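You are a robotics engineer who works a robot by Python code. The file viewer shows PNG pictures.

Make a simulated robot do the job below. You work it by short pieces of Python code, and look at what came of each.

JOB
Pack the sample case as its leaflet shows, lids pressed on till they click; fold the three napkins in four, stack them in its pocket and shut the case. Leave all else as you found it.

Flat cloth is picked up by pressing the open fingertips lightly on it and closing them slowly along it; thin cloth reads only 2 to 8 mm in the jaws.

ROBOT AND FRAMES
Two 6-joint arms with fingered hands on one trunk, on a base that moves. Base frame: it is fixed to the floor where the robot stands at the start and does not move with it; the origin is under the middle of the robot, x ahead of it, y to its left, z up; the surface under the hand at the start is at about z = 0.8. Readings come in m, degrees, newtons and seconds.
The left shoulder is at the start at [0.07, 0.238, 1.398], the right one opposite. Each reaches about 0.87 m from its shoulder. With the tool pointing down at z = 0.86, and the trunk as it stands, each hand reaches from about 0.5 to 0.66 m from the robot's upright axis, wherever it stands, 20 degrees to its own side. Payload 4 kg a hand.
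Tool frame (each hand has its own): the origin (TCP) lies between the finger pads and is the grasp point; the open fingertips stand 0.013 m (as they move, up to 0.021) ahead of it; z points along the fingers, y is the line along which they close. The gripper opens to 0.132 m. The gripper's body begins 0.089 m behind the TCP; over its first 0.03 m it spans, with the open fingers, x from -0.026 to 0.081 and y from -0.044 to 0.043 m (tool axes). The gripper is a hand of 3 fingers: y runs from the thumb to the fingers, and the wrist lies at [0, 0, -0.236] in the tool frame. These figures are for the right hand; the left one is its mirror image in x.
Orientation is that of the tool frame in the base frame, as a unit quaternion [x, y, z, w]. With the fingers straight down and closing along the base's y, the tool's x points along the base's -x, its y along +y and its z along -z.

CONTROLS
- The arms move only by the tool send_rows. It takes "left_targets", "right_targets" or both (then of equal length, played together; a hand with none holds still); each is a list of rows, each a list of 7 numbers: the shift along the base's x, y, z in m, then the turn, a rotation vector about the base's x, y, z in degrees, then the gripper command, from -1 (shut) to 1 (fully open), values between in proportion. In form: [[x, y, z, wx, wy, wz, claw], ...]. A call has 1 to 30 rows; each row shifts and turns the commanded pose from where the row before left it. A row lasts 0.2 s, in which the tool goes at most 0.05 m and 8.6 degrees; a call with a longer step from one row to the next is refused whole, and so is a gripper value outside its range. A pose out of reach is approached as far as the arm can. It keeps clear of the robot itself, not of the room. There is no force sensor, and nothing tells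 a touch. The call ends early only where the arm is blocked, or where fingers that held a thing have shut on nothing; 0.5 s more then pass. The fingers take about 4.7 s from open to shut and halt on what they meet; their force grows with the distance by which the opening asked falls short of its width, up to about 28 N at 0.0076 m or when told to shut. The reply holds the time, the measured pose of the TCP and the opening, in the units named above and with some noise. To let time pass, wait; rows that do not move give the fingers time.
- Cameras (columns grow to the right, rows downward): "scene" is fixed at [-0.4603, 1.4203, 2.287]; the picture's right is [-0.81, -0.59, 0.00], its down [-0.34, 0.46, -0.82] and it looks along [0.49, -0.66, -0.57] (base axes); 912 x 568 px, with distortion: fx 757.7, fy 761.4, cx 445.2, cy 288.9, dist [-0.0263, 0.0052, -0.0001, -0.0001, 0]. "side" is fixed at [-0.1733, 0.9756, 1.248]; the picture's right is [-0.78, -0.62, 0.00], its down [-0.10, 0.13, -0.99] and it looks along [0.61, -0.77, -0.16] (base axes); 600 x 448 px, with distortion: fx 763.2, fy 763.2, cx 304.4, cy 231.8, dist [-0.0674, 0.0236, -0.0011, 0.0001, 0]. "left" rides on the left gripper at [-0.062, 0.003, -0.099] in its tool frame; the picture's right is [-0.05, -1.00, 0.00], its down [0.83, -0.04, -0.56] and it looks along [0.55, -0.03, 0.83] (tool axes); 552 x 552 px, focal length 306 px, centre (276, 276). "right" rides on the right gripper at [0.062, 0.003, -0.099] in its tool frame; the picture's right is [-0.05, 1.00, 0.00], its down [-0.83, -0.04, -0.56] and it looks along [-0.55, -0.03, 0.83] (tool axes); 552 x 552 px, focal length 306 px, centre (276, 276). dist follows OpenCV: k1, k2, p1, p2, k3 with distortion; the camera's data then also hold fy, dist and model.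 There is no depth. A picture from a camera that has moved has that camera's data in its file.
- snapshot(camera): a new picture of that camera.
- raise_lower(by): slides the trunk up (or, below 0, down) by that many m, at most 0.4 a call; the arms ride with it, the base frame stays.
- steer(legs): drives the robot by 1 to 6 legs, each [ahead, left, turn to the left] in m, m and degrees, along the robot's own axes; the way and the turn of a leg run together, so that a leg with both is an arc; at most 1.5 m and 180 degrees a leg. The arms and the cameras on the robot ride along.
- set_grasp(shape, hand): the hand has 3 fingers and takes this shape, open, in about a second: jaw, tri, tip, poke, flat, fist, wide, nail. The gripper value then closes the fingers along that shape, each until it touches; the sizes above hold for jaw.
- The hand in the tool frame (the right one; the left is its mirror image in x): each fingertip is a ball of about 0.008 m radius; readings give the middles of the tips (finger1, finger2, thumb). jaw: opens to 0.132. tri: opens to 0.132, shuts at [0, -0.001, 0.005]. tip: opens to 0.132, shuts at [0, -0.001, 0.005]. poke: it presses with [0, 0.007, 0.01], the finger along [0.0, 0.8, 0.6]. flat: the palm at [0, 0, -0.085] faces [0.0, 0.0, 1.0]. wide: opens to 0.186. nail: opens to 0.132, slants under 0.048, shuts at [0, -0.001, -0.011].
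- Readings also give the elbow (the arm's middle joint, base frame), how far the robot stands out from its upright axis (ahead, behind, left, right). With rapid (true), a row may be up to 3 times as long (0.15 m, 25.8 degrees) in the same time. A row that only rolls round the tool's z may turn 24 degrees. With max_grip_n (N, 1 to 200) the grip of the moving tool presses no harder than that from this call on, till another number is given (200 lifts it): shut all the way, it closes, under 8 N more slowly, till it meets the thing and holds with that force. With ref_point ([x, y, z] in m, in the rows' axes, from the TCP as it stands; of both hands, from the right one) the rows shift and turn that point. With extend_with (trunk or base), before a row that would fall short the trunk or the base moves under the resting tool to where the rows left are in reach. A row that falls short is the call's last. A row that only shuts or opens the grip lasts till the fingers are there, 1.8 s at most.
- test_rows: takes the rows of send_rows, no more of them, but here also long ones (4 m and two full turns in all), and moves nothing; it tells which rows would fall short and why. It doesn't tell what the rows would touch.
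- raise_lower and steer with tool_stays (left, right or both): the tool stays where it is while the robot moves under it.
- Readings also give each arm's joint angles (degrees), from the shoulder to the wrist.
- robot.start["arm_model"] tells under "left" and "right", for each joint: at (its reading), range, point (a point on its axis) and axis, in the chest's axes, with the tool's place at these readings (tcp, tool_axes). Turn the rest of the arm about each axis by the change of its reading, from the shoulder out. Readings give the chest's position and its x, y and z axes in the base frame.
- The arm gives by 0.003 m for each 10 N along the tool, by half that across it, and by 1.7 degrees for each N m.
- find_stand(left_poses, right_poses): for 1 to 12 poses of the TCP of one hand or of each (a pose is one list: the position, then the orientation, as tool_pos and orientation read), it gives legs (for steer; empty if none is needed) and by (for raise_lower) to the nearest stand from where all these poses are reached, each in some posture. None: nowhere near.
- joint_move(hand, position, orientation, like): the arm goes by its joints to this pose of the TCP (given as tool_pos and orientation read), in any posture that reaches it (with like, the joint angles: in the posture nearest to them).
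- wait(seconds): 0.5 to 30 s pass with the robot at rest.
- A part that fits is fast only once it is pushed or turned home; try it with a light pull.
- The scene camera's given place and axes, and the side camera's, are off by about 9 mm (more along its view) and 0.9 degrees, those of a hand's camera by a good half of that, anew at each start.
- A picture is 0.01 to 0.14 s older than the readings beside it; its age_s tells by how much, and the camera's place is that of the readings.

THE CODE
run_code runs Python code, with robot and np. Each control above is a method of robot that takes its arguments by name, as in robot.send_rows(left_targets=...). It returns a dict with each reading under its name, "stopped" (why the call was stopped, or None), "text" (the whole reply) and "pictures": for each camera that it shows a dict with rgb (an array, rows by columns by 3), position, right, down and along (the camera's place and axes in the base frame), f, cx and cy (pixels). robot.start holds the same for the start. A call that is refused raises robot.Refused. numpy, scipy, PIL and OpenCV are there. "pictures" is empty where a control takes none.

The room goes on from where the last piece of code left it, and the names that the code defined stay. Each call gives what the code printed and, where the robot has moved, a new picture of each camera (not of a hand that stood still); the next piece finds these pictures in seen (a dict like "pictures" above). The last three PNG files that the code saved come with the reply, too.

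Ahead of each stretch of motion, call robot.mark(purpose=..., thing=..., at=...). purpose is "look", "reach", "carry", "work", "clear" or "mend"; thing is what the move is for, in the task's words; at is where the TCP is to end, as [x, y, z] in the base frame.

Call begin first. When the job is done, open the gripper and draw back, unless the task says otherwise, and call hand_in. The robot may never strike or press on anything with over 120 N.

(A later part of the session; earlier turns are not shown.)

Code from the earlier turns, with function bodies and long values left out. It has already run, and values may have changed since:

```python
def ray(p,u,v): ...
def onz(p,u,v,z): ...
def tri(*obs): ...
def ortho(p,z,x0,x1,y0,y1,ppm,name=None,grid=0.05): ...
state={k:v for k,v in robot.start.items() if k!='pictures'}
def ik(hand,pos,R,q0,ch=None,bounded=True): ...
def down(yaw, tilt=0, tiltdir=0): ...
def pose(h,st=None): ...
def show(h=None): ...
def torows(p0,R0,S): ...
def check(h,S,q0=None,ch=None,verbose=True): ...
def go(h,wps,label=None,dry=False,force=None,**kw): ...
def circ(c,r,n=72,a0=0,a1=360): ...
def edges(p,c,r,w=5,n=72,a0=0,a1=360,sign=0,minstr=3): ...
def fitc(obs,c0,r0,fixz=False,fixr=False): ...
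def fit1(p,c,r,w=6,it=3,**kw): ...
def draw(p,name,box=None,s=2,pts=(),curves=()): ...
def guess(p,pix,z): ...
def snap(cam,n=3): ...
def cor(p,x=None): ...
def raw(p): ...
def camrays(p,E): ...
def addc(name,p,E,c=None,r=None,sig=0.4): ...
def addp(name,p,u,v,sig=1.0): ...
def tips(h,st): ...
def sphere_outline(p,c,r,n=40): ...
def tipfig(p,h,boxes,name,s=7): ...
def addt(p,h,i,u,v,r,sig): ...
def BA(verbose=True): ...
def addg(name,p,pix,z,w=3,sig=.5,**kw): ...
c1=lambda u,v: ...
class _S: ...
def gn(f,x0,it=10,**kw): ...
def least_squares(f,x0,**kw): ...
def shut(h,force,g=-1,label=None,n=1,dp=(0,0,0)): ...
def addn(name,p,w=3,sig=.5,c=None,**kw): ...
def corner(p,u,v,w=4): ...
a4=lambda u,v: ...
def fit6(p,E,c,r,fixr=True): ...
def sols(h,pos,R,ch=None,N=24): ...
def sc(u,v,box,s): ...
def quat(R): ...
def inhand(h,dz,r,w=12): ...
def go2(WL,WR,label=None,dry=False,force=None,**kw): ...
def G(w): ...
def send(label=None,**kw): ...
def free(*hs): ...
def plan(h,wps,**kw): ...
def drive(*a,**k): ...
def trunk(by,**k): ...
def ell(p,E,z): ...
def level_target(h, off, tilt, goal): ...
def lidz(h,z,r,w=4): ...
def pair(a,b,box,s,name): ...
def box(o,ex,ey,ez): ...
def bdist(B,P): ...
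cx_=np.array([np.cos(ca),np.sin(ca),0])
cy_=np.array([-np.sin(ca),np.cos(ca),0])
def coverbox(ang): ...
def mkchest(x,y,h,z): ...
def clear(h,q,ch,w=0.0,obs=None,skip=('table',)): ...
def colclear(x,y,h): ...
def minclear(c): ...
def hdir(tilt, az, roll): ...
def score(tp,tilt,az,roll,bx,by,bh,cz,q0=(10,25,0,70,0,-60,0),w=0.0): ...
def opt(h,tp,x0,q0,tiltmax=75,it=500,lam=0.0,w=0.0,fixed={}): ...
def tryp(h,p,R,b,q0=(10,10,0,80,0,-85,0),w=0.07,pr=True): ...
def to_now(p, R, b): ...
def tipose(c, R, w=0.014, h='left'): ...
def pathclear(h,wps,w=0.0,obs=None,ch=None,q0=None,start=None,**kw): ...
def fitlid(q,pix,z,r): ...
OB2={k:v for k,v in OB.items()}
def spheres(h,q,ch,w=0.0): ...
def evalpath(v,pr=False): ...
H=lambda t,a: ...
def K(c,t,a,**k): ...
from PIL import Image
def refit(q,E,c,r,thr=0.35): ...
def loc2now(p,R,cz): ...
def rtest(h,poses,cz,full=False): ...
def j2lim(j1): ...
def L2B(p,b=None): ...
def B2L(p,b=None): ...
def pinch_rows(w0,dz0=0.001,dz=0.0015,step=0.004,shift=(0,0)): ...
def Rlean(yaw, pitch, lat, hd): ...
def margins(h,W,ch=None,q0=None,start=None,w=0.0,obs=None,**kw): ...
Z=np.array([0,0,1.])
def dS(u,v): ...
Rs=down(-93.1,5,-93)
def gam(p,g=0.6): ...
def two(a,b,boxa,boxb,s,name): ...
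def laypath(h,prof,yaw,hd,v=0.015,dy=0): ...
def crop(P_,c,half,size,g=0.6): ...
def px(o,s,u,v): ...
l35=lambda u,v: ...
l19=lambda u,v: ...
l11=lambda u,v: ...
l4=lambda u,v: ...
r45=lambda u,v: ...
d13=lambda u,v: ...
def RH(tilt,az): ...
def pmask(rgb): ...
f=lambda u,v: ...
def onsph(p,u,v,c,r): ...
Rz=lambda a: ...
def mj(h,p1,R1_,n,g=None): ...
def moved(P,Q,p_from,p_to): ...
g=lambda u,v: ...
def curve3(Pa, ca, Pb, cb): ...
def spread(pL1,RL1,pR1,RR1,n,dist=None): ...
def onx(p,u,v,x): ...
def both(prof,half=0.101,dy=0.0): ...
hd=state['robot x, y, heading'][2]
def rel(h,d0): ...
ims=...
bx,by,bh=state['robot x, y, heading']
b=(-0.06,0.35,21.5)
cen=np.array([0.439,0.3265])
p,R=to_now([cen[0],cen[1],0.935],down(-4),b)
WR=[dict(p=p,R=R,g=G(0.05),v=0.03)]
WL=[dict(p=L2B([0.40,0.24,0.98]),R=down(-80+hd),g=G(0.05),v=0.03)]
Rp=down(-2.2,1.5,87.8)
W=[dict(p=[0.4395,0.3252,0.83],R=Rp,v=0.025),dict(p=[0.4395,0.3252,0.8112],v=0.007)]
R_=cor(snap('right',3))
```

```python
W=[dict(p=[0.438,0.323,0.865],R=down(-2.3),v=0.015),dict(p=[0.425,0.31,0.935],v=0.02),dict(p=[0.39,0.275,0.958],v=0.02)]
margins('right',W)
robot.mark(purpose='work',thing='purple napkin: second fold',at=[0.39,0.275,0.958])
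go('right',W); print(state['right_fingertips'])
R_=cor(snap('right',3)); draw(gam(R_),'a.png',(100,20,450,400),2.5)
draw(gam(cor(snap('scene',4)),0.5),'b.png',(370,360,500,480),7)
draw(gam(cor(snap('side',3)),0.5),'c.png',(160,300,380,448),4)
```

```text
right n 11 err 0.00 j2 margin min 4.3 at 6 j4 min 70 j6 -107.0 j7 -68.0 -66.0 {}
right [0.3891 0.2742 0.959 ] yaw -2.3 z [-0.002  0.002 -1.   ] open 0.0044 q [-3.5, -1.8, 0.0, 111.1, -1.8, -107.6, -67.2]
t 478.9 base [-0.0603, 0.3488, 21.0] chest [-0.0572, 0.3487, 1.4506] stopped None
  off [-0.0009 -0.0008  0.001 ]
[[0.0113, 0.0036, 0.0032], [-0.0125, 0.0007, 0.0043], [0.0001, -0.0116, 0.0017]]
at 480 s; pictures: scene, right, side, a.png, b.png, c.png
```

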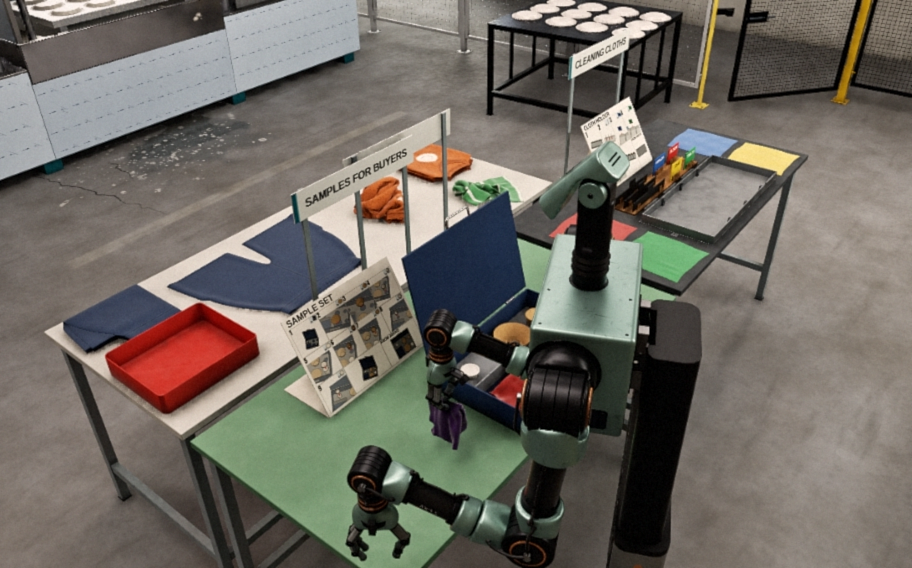

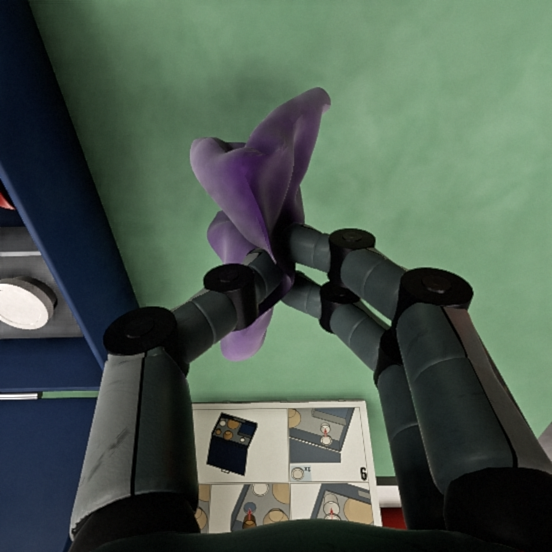

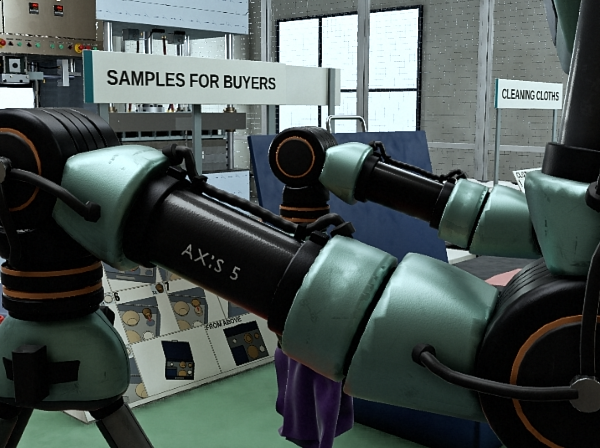

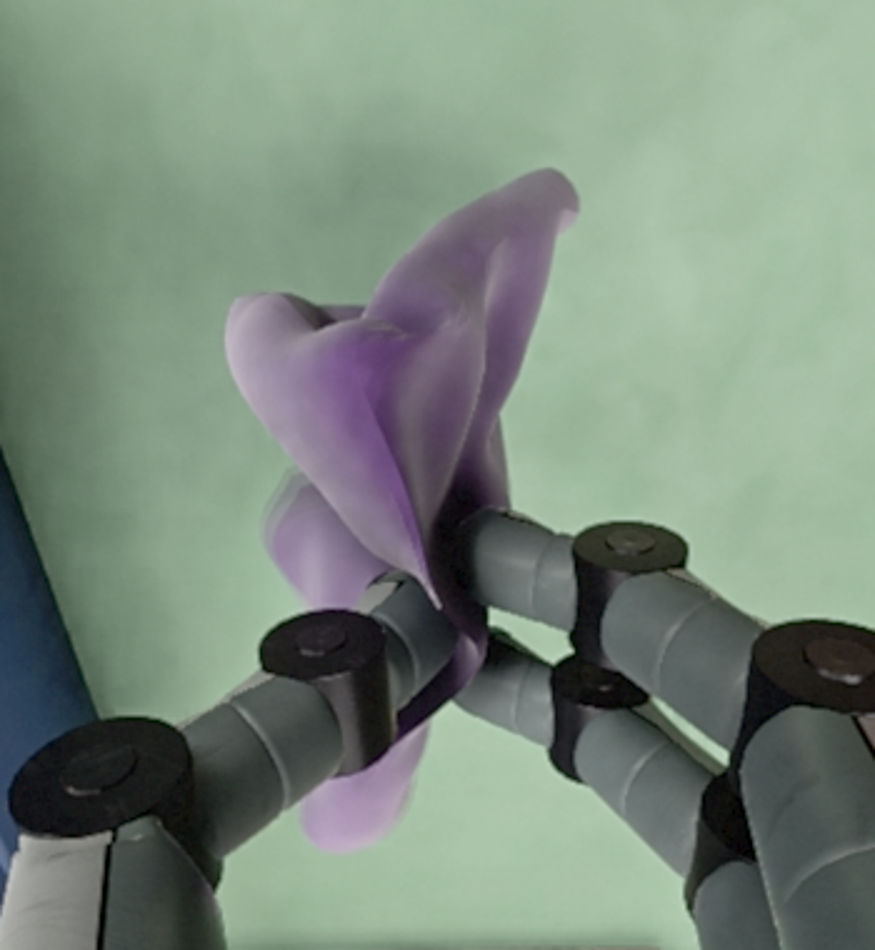

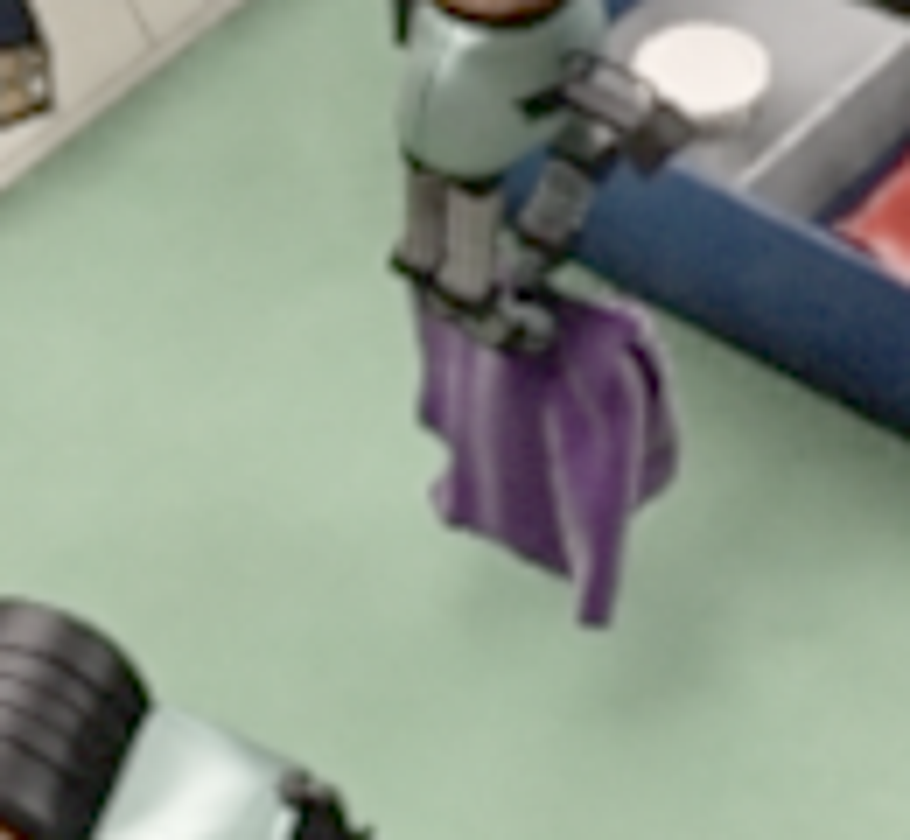

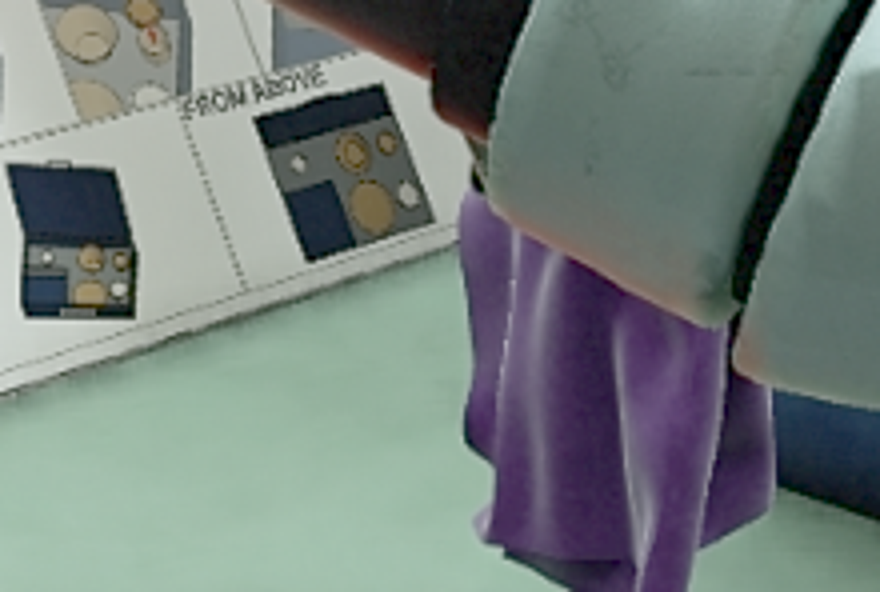

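```python
W=[dict(p=[0.335,0.19,0.936],R=down(-3.1,10,87),v=0.022),dict(p=[0.332,0.10,0.918],R=down(-3.1,14,87),v=0.016),dict(p=[0.330,0.055,0.905],R=down(-3.1,14,87),v=0.014),dict(p=[0.328,0.018,0.881],R=down(-3.1,10,87),v=0.014),dict(p=[0.327,-0.012,0.858],R=down(-3.1,6,87),v=0.012)]
margins('right',W)
robot.mark(purpose='carry',thing='purple napkin into the pocket',at=[0.327,-0.012,0.858])
go('right',W); print(state['right_fingertips'])
R_=cor(snap('right',3)); draw(gam(R_),'a.png',None,2)
draw(gam(cor(snap('scene',4)),0.5),'b.png',(440,330,560,450),7)
```

```text
right n 22 err 0.00 j2 margin min 9.9 at 0 j4 min 97 j6 -106.0 j7 -66.0 -50.0 {'case': (0.02, 40, 10), 'pk2': (0.023, 39, 21)}
right [ 0.3262 -0.0131  0.8583] yaw -3.1 z [ 0.007  0.104 -0.995] open 0.0044 q [-41.3, 56.7, 0.0, 97.4, 58.3, -49.9, -62.2]
t 484.8 base [-0.0603, 0.3488, 21.0] chest [-0.0575, 0.3469, 1.4506] stopped None
  off [-0.0008 -0.0011  0.0003]
[[0.0113, 0.0036, 0.0032], [-0.0125, 0.0007, 0.0043], [0.0001, -0.0116, 0.0017]]
at 485 s; pictures: scene, right, side, a.png, b.png
```

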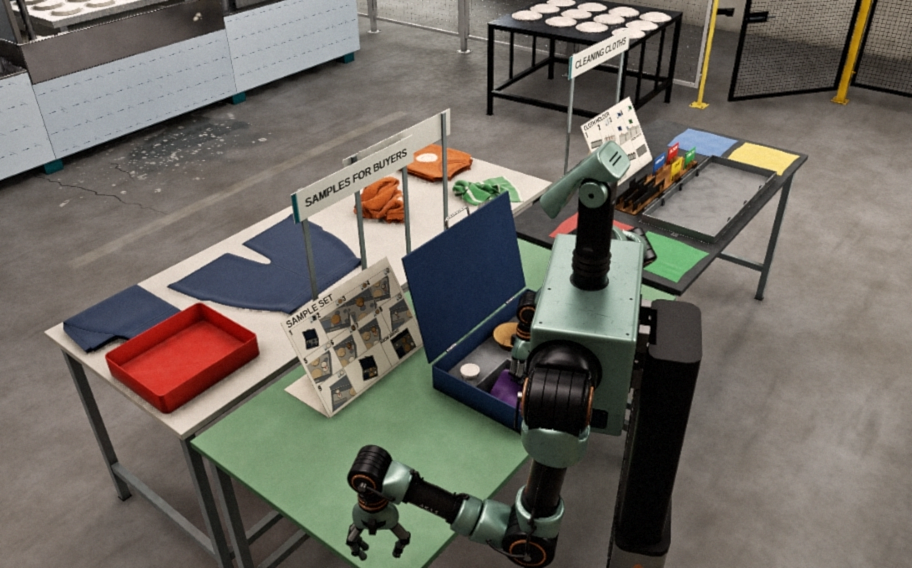

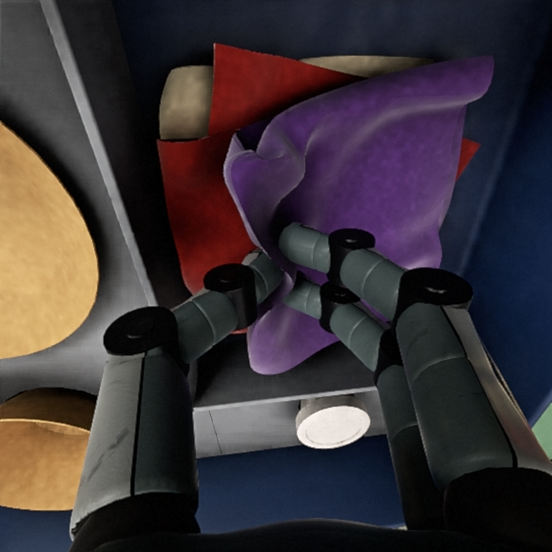

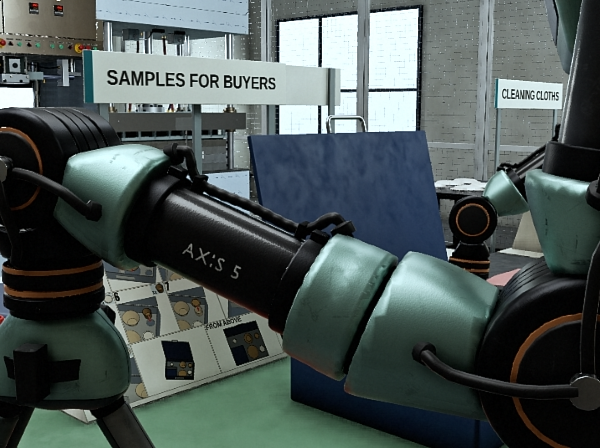

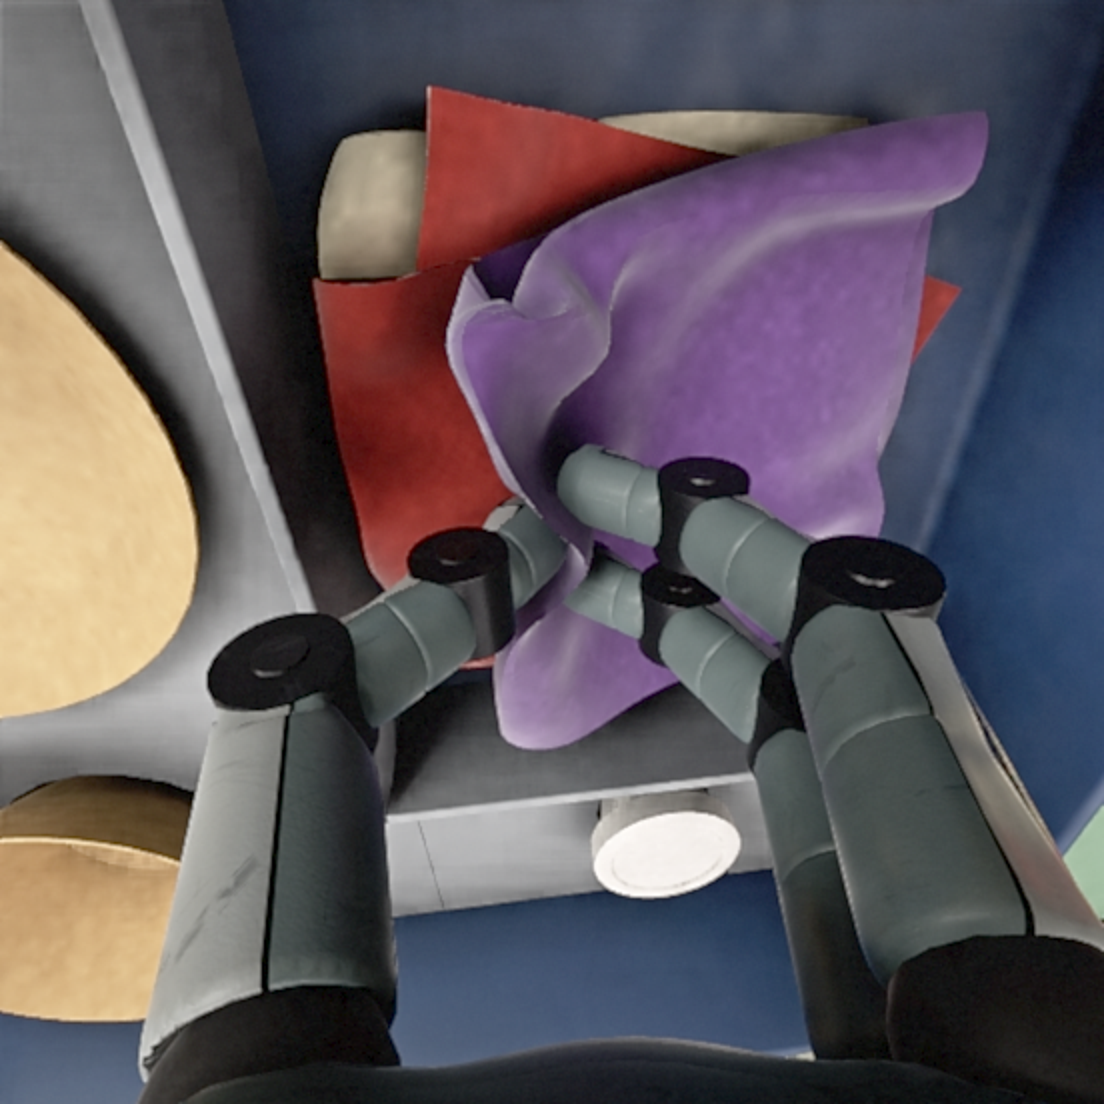

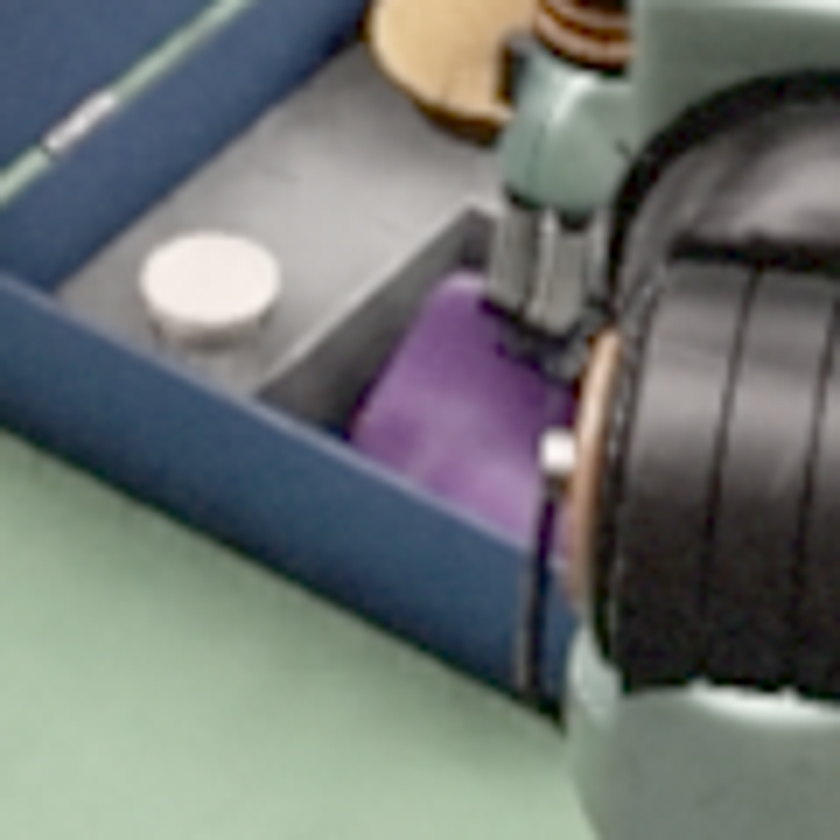

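```python
W=[dict(p=[0.326,-0.019,0.847],R=down(-3.1,4,-93),n=3,g=-1),dict(p=[0.3255,-0.023,0.850],R=down(-3.1,10,-93),n=6,g=G(0.03)),dict(p=[0.325,-0.034,0.867],n=3,g=G(0.04)),dict(p=[0.326,-0.02,0.93],R=down(-30),v=0.02,g=G(0.045))]
margins('right',W,w=0.035)
robot.mark(purpose='clear',thing='purple napkin',at=[0.326,-0.02,0.93])
go('right',W)
R_=cor(snap('right',4)); RA=R_; draw(gam(R_),'a.png',None,2)
ortho(gam(R_),0.835,0.22,0.44,-0.09,0.13,4000,'b.png')
```

```text
right n 17 err 0.92 j2 margin min 53.7 at 8 j4 min 97 j6 -69.0 j7 -61.0 -2.0 {'pk2': (0.005, 40, 11)}
right [ 0.3254 -0.0226  0.9166] yaw -24.5 z [-0.006 -0.036 -0.999] open 0.0435 q [-61.7, 89.8, 0.0, 110.5, 55.4, -36.4, -5.0]
t 489.3 base [-0.0603, 0.3488, 21.0] chest [-0.0568, 0.3472, 1.4499] stopped None
  off [-0.0006 -0.0026 -0.0134]
at 489 s; pictures: scene, right, side, a.png, b.png
```

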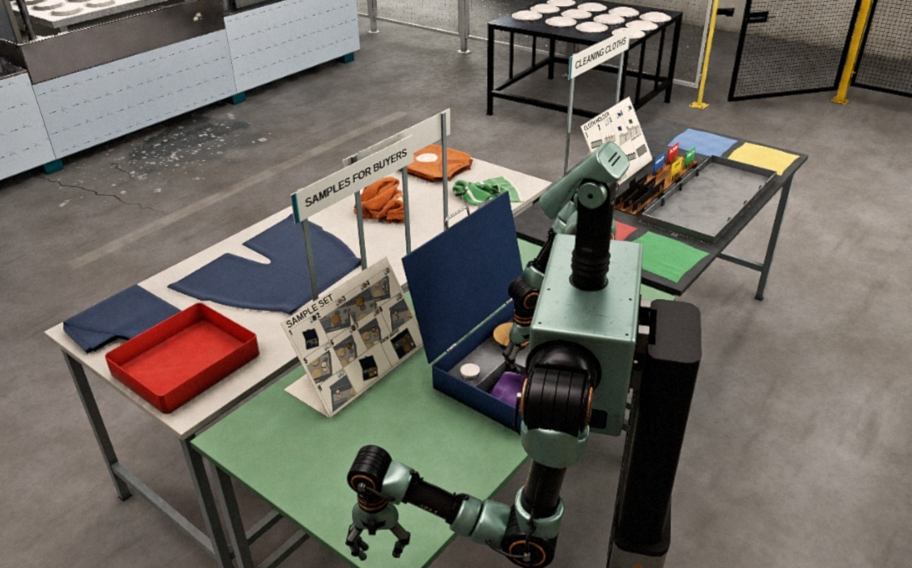

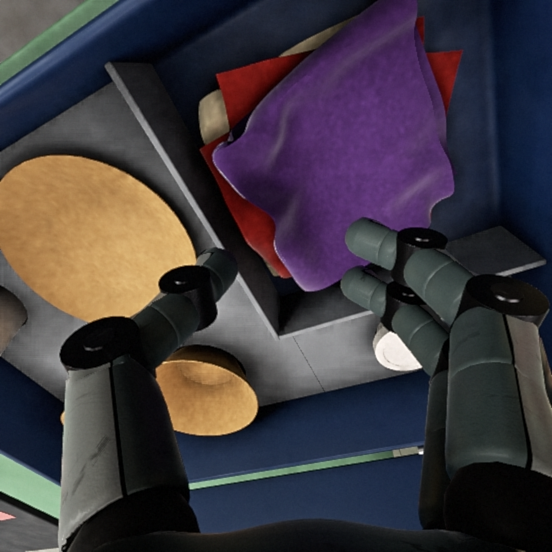

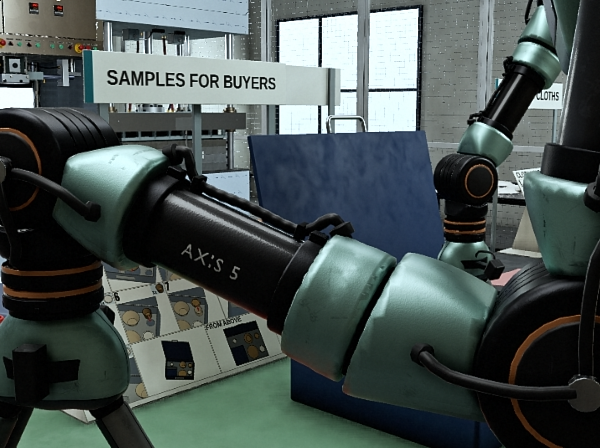

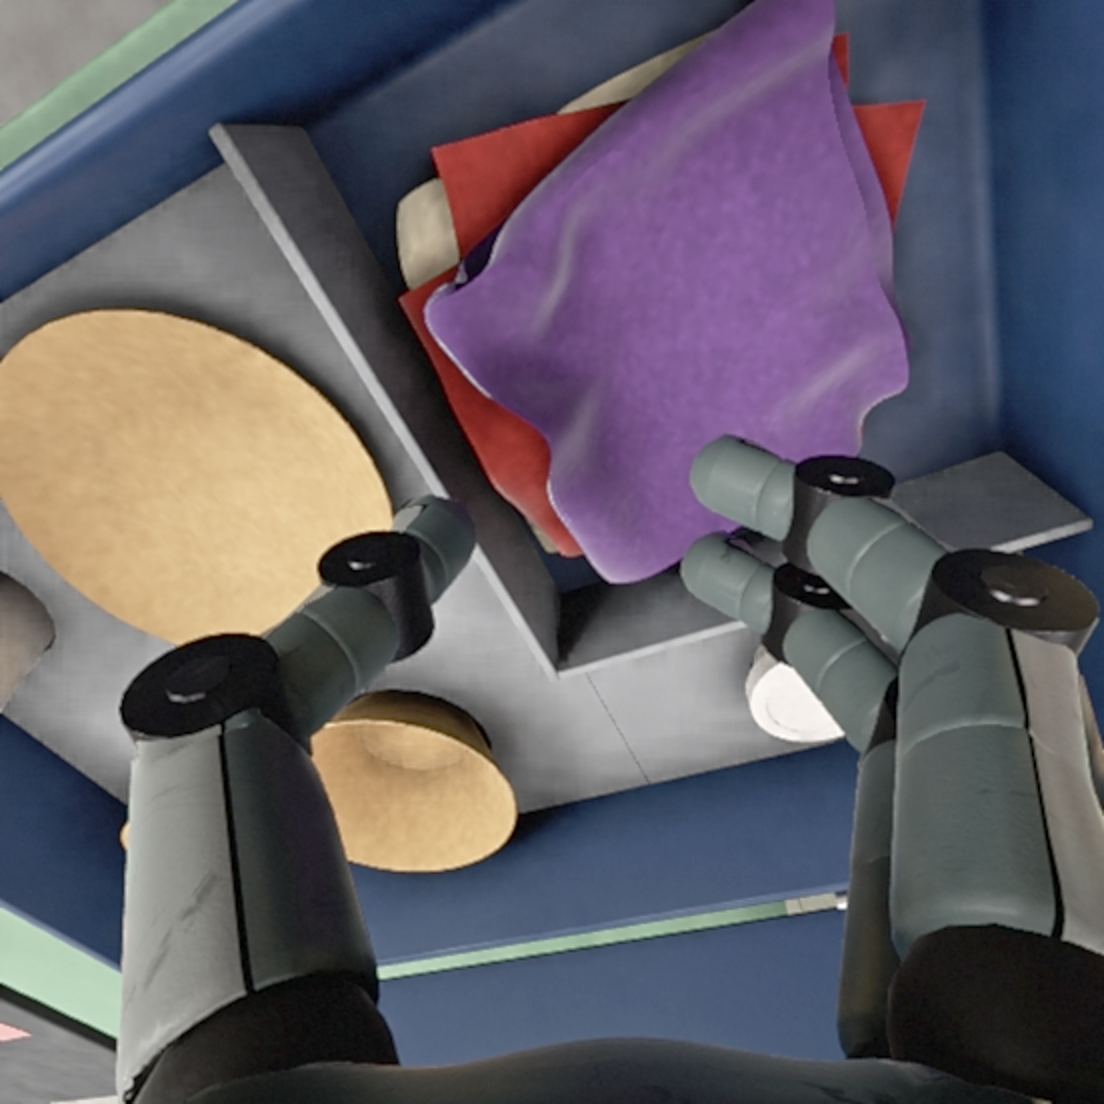

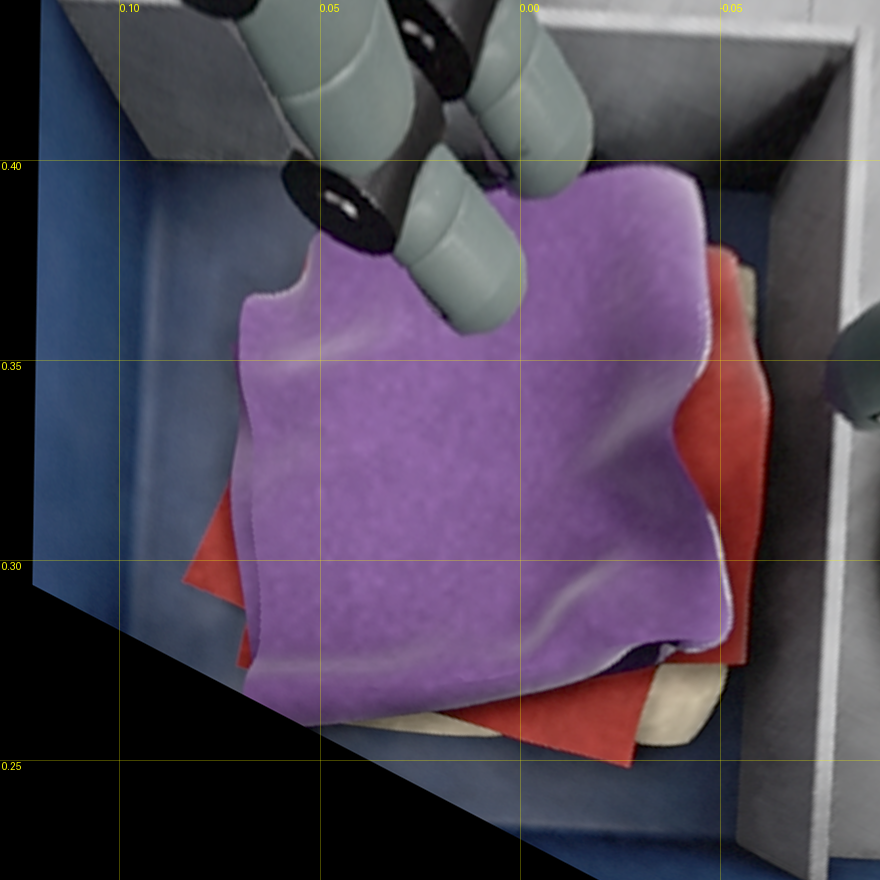

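```python
free()
draw(gam(cor(snap('side',6)),0.7),'a.png',(300,100,390,160),10)
b0=np.array(state['robot x, y, heading']); b1=np.array([-0.07,0.175,-3.1]); p,R=pose('right'); q=state['right_joint angles']
for t in np.linspace(0,1,6):
    b=b0+(b1-b0)*t; ch=mkchest(*b,1.45); q,e=ik('right',p,R,q,ch); print(b.round(3),q.round(),round(e,2),round(q[1]-j2lim(q[0]),1),{k:v for k,v in clear('right',q,ch,0.044,OB2).items() if v[0]<0.05},round(colclear(*b),3))
print(cx_,cy_)
hinge=np.array([0.5485,-0.1424,0.8885]); bar0=np.array([0.635,-0.1458,1.2355])
rad=bar0-hinge; print(rad,np.linalg.norm(rad),np.degrees(np.arctan2(rad[2],-rad@cx_)),rad@cy_)
def covpose(ang,dev,r=0.3445):
    a=np.radians(ang); u=-cx_*np.cos(a)+Z*np.sin(a); p=hinge+u*r+cy_*(rad@cy_)
    b=np.radians(ang-dev); z=-(-cx_*np.cos(b)+Z*np.sin(b)); y=cx_*np.sin(b)+Z*np.cos(b); return p,np.stack([np.cross(y,z),y,z],1)
for cz_ in(1.45,1.49):
  for bx_ in(-0.07,-0.12):
    ch=mkchest(bx_,0.175,-3.1,cz_); q=[30,10,0,60,0,-90,0]; print(cz_,bx_)
    for ang,dev in((104,30),(90,22),(70,10),(50,-3),(30,-15),(15,-23),(0,-30)):
        p,R=covpose(ang,dev); q,e=ik('right',p,R,q,ch); print('  ',ang,p.round(3),q.round(),round(e,2),round(q[1]-j2lim(q[0]),1))
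```

```text
[-0.06   0.349 21.   ] [-54.  80.   0. 109.  56. -45. -15.] 0.0 88.5 {} 0.131
[-0.062  0.314 16.18 ] [-30.  51.   0. 110.  43. -75. -32.] 0.0 60.4 {} 0.142
[-0.064  0.279 11.36 ] [-18.  32.   0. 110.  28. -90. -44.] 0.0 41.0 {} 0.16
[-0.066  0.245  6.54 ] [-10.  15.   0. 108.  13. -98. -55.] 0.0 24.0 {} 0.186
[-0.068  0.21   1.72 ] [  -5.   -0.    0.  104.   -3. -100.  -64.] 0.0 9.0 {} 0.217
[-0.07   0.175 -3.1  ] [ -1. -14.   0.  99. -16. -98. -71.] 0.0 -4.2 {} 0.252
[ 0.9985 -0.0541  0.    ] [0.0541 0.9985 0.    ]
[ 0.0865 -0.0034  0.347 ] 0.3576350234526815 104.00629150402472 0.0012827926440739303
1.45 -0.07
   104 [ 0.632 -0.146  1.223] [  62.    5.    0.   57.    4. -103.   -3.] 0.0 23.6
   90 [ 0.549 -0.141  1.233] [  44.    8.    0.   93.    8. -115.    0.] 0.0 24.4
   70 [ 0.431 -0.135  1.212] [  20.   18.    0.  127.   19. -115.   12.] 0.2 27.3
   50 [ 0.327 -0.129  1.152] [-11.  38.   0. 144.  26. -91.  30.] 1.52 47.3
   30 [ 0.251 -0.125  1.061] [-50.  34.   0. 144.  -3. -50.  36.] 0.39 42.7
   15 [ 0.216 -0.123  0.978] [-56.  17.   0. 128. -14. -21.  30.] 0.0 26.0
   0 [ 0.205 -0.122  0.888] [-49.   9.   0. 102.  25.   7. -16.] 0.0 18.0
1.45 -0.12
   104 [ 0.632 -0.146  1.223] [ 81.   4.   0.  19.   2. -83.  -4.] 0.0 25.3
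   90 [ 0.549 -0.141  1.233] [  51.    6.    0.   78.    5. -108.   -1.] 0.0 23.4
   70 [ 0.431 -0.135  1.212] [  27.   12.    0.  117.   13. -113.    6.] 0.0 23.4
   50 [ 0.327 -0.129  1.152] [ -4.  24.   0. 139.  18. -96.  18.] 0.0 33.4
   30 [ 0.251 -0.125  1.061] [-37.  25.   0. 140.   4. -58.  23.] 0.0 34.4
   15 [ 0.216 -0.123  0.978] [-46.  15.   0. 125.  -4. -28.  19.] 0.0 23.9
   0 [ 0.205 -0.122  0.888] [ -42.    8.    0.  101. -105.   -2.  113.] 0.0 17.3
1.49 -0.07
   104 [ 0.632 -0.146  1.223] [ 58.   5.   0.  56.   4. -98.  -3.] 0.0 23.2
   90 [ 0.549 -0.141  1.233] [  39.    8.    0.   93.    8. -110.    0.] 0.0 23.1
   70 [ 0.431 -0.135  1.212] [  14.   16.    0.  126.   16. -109.   10.] 0.0 25.8
   50 [ 0.327 -0.129  1.152] [-20.  31.   0. 143.  17. -83.  25.] 0.0 40.7
   30 [ 0.251 -0.125  1.061] [-49.  24.   0. 138.  -2. -45.  26.] 0.0 33.4
   15 [ 0.216 -0.123  0.978] [-52.  13.   0. 119. -12. -16.  24.] 0.0 22.3
   0 [ 0.205 -0.122  0.888] [-44.   7.   0.  92.   8.  12.  -1.] 0.0 16.5
1.49 -0.12
   104 [ 0.632 -0.146  1.223] [ 79.   4.   0.  14.   2. -77.  -4.] 0.0 25.1
   90 [ 0.549 -0.141  1.233] [  47.    6.    0.   78.    5. -103.   -1.] 0.0 23.0
   70 [ 0.431 -0.135  1.212] [  21.   11.    0.  115.   12. -106.    5.] 0.0 21.2
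   50 [ 0.327 -0.129  1.152] [ -9.  21.   0. 135.  14. -88.  15.] 0.0 30.2
   30 [ 0.251 -0.125  1.061] [-37.  19.   0. 133.   3. -51.  17.] 0.0 28.5
   15 [ 0.216 -0.123  0.978] [-44.  12.   0. 117.  -3. -22.  15.] 0.0 20.9
   0 [ 0.205 -0.122  0.888] [-37.   7.   0.  90.   7.   7.  -0.] 0.0 16.0
at 489 s; pictures: a.png
```

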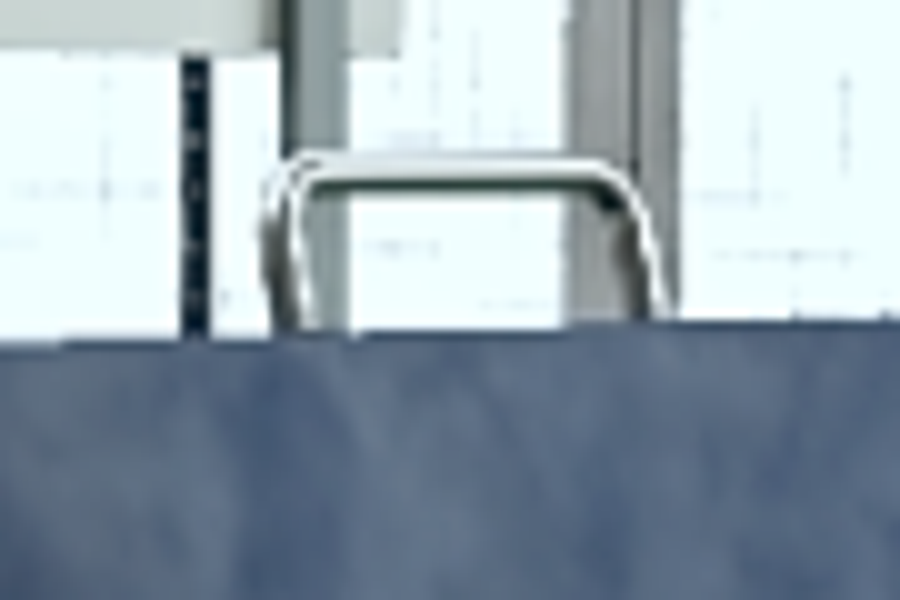

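```python
robot.mark(purpose='reach',thing='purple napkin: its puffed-up fold',at=[0.33,-0.005,0.93])
drive(-0.09,0.215,-3.1,tool_stays='right')
W=[dict(p=[0.331,-0.005,0.935],R=down(-93.1),g=G(0.04),v=0.03)]
margins('right',W,w=0.04)
go('right',W)
RB=cor(snap('right',4)); draw(gam(RB),'a.png',(120,0,470,300),3)
```

```text
left [0.3254 0.43   0.9792] yaw -83.4 z [-0.005 -0.003 -1.   ] open 0.0486 q [-0.8, 1.0, 0.0, 112.1, 1.2, -111.4, 10.0]
right [ 0.3259 -0.0265  0.9177] yaw -24.8 z [-0.011 -0.032 -0.999] open 0.0439 q [1.7, -5.8, 0.0, 97.7, -7.8, -99.7, -69.3]
t 494.1 base [-0.0883, 0.2097, -2.9] chest [-0.0851, 0.2102, 1.4506] stopped None
right n 10 err 0.00 j2 margin min 1.0 at 9 j4 min 97 j6 -102.0 j7 -65.0 -1.0 {}
right [ 0.3306 -0.0059  0.9342] yaw -93.1 z [ 0.  0. -1.] open 0.0394 q [2.2, -8.5, 0.0, 99.8, -8.6, -101.8, -1.3]
t 497.4 base [-0.0883, 0.2098, -2.9] chest [-0.0853, 0.2099, 1.4506] stopped None
  off [-0.0004 -0.0009 -0.0008]
at 497 s; pictures: scene, right, left, side, a.png
```

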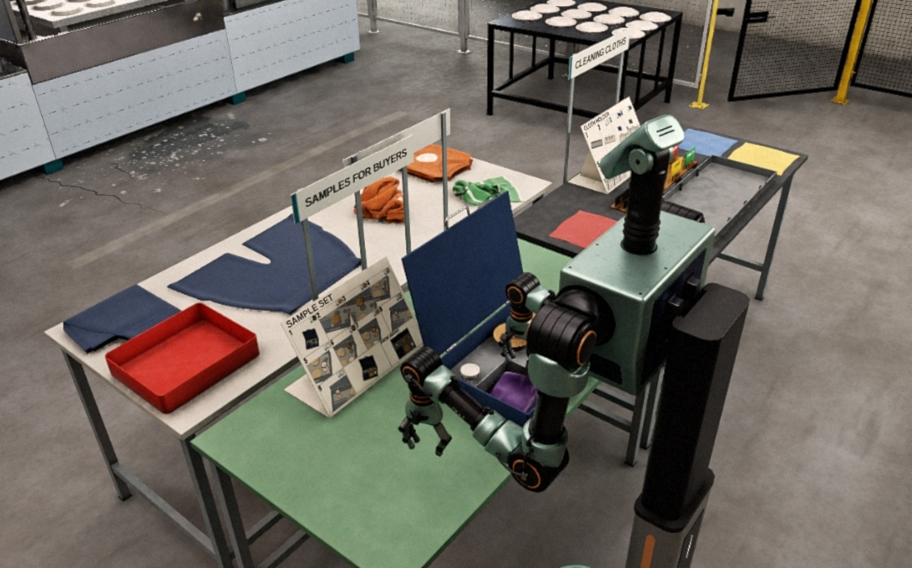

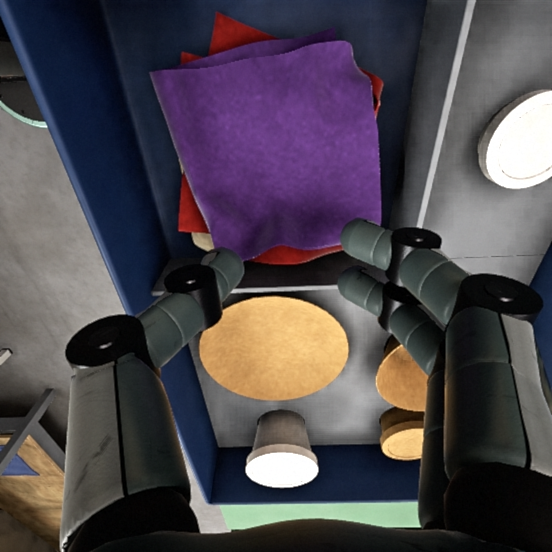

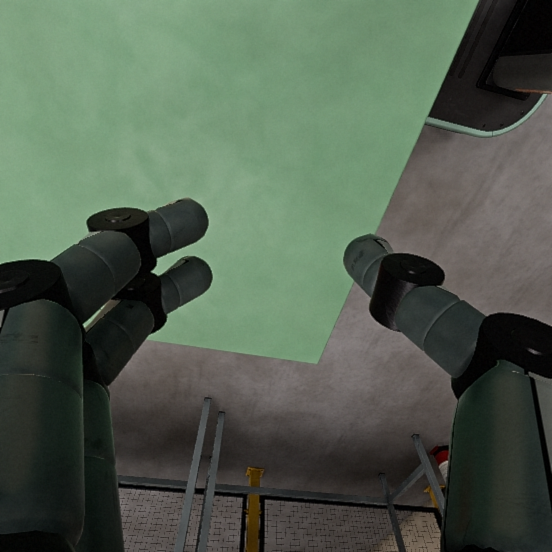

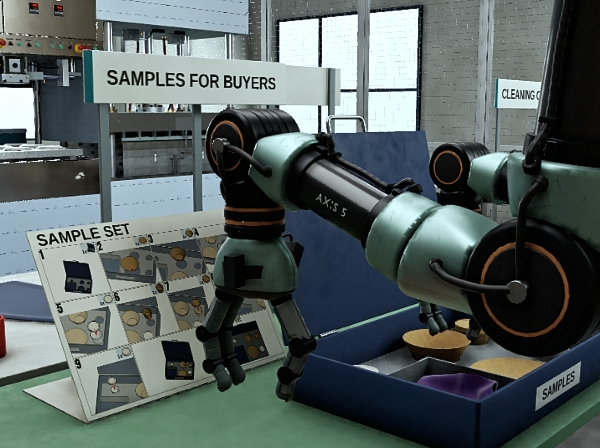

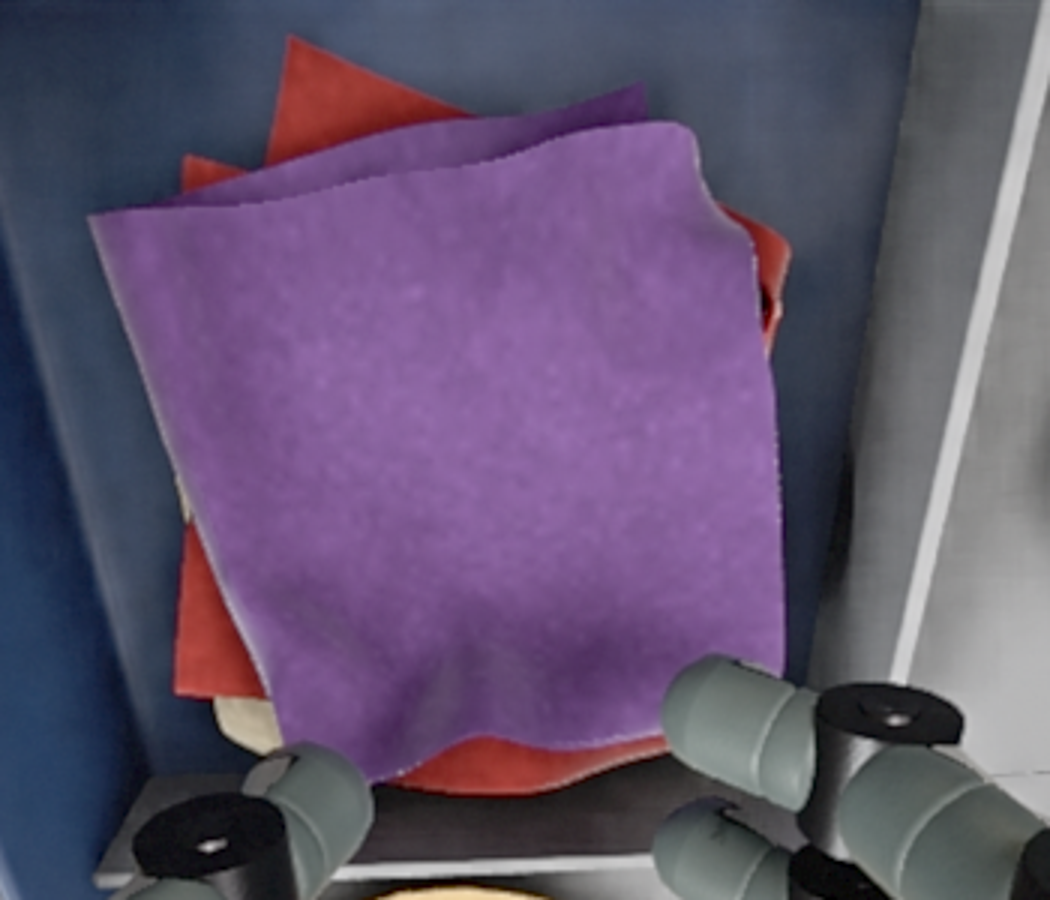

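```python
S_=cor(snap('side',6)); draw(gam(S_,0.5),'a.png',(390,345,530,415),8)
h=lambda u,v:(120+u/3,v/3)
print('notch',tri((RA,548/2,440/2),(RB,*h(490,737))))
print('left-back',tri((RA,905/2,385/2),(RB,*h(690,135))))
for nm,uv in(('cornerFL',(88,216)),('B',(645,82))): print(nm,[onz(RB,*h(*uv),z).round(3) for z in(0.815,0.825,0.835)])
for u,v in((420,377),(450,374),(480,377),(497,382)):
    d=ray(S_,u,v); o=S_['position']; print((o+d*(-0.04-o[1])/d[1]).round(3))
ortho(gam(RB),0.832,0.22,0.44,-0.09,0.13,4000,'b.png')
```

```text
notch (array([ 0.3258, -0.0333,  0.856 ]), [array([-0.9,  1.8]), array([-1. , -1.4])])
left-back (array([0.3742, 0.0727, 0.8195]), [array([-1. ,  1.3]), array([-1. , -1.5])])
cornerFL [array([0.254, 0.071, 0.815]), array([0.258, 0.071, 0.825]), array([0.261, 0.071, 0.835])]
B [array([0.367, 0.081, 0.815]), array([0.365, 0.08 , 0.825]), array([0.364, 0.08 , 0.835])]
[ 0.406 -0.04   0.831]
[ 0.354 -0.04   0.848]
[ 0.304 -0.04   0.854]
[ 0.276 -0.04   0.853]
at 497 s; pictures: a.png, b.png
```

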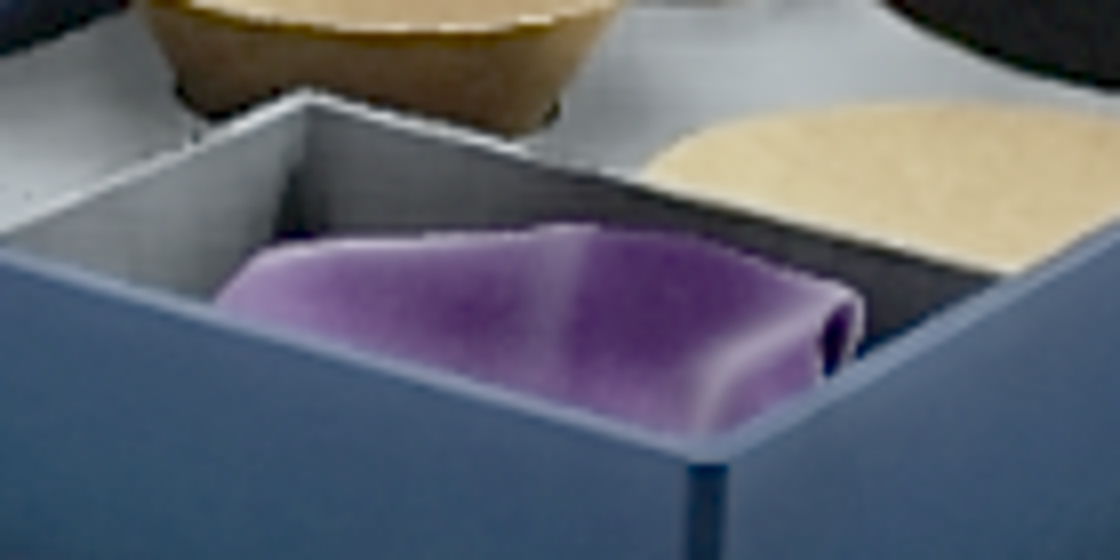

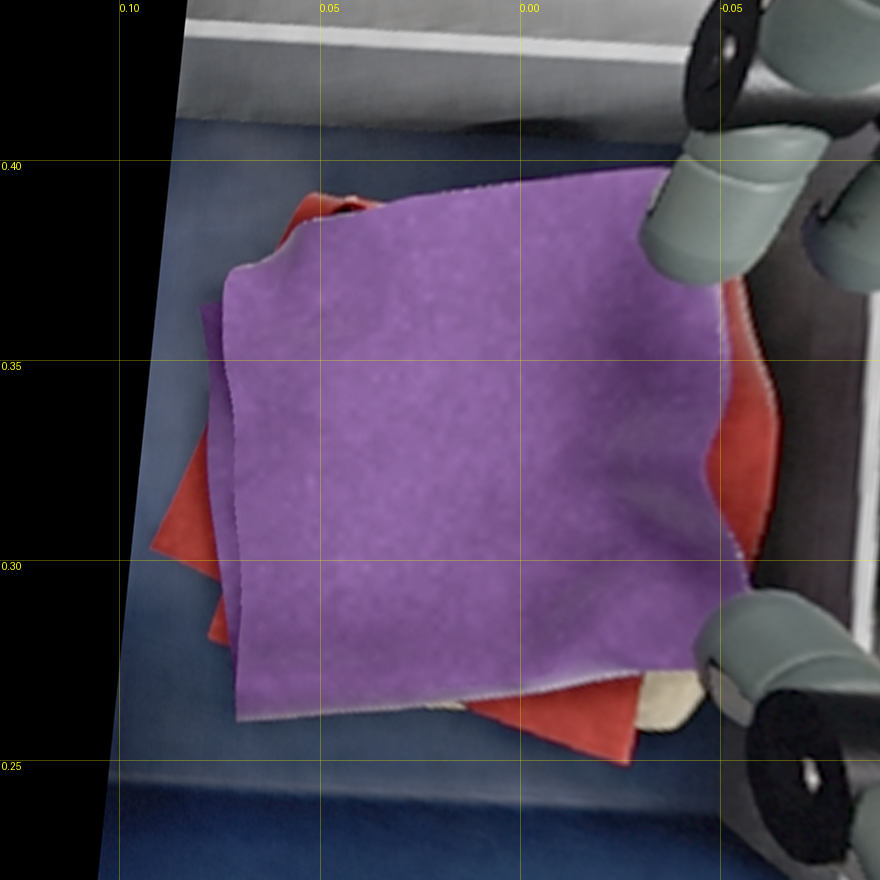

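```python
print(Rs.round(3))
W=[dict(p=[0.329,-0.010,0.866],R=Rs,g=G(0.034),v=0.025),dict(p=[0.328,-0.026,0.850],v=0.01),dict(p=[0.3275,-0.037,0.832],v=0.008),dict(n=2),dict(p=[0.3275,-0.036,0.865],v=0.014),dict(p=[0.335,-0.02,0.95],v=0.03)]
margins('right',W,w=0.034)
robot.mark(purpose='work',thing='purple napkin: pat its fold flat',at=[0.3275,-0.037,0.832])
go('right',W)
RC=cor(snap('right',4)); draw(gam(RC),'a.png',(120,0,470,300),3)
S_=cor(snap('side',6)); draw(gam(S_,0.5),'b.png',(390,345,530,415),8)
```

```text
[[ 0.054  0.999 -0.005]
 [ 0.995 -0.054 -0.087]
 [-0.087  0.    -0.996]]
right n 16 err 0.00 j2 margin min -0.4 at 15 j4 min 80 j6 -104.0 j7 -3.0 2.0 {'front': (0.035, 38, 7), 'pk1': (0.029, 30, 8), 'pk2': (0.01, 35, 8)}
right [ 0.3347 -0.0198  0.9497] yaw -93.1 z [-0.005 -0.088 -0.996] open 0.0337 q [3.4, -10.1, 0.0, 100.9, -15.5, -103.8, -3.1]
t 501.0 base [-0.0883, 0.2098, -2.9] chest [-0.0851, 0.2101, 1.4506] stopped None
  off [-0.0003  0.0002 -0.0003]
at 501 s; pictures: scene, right, side, a.png, b.png
```

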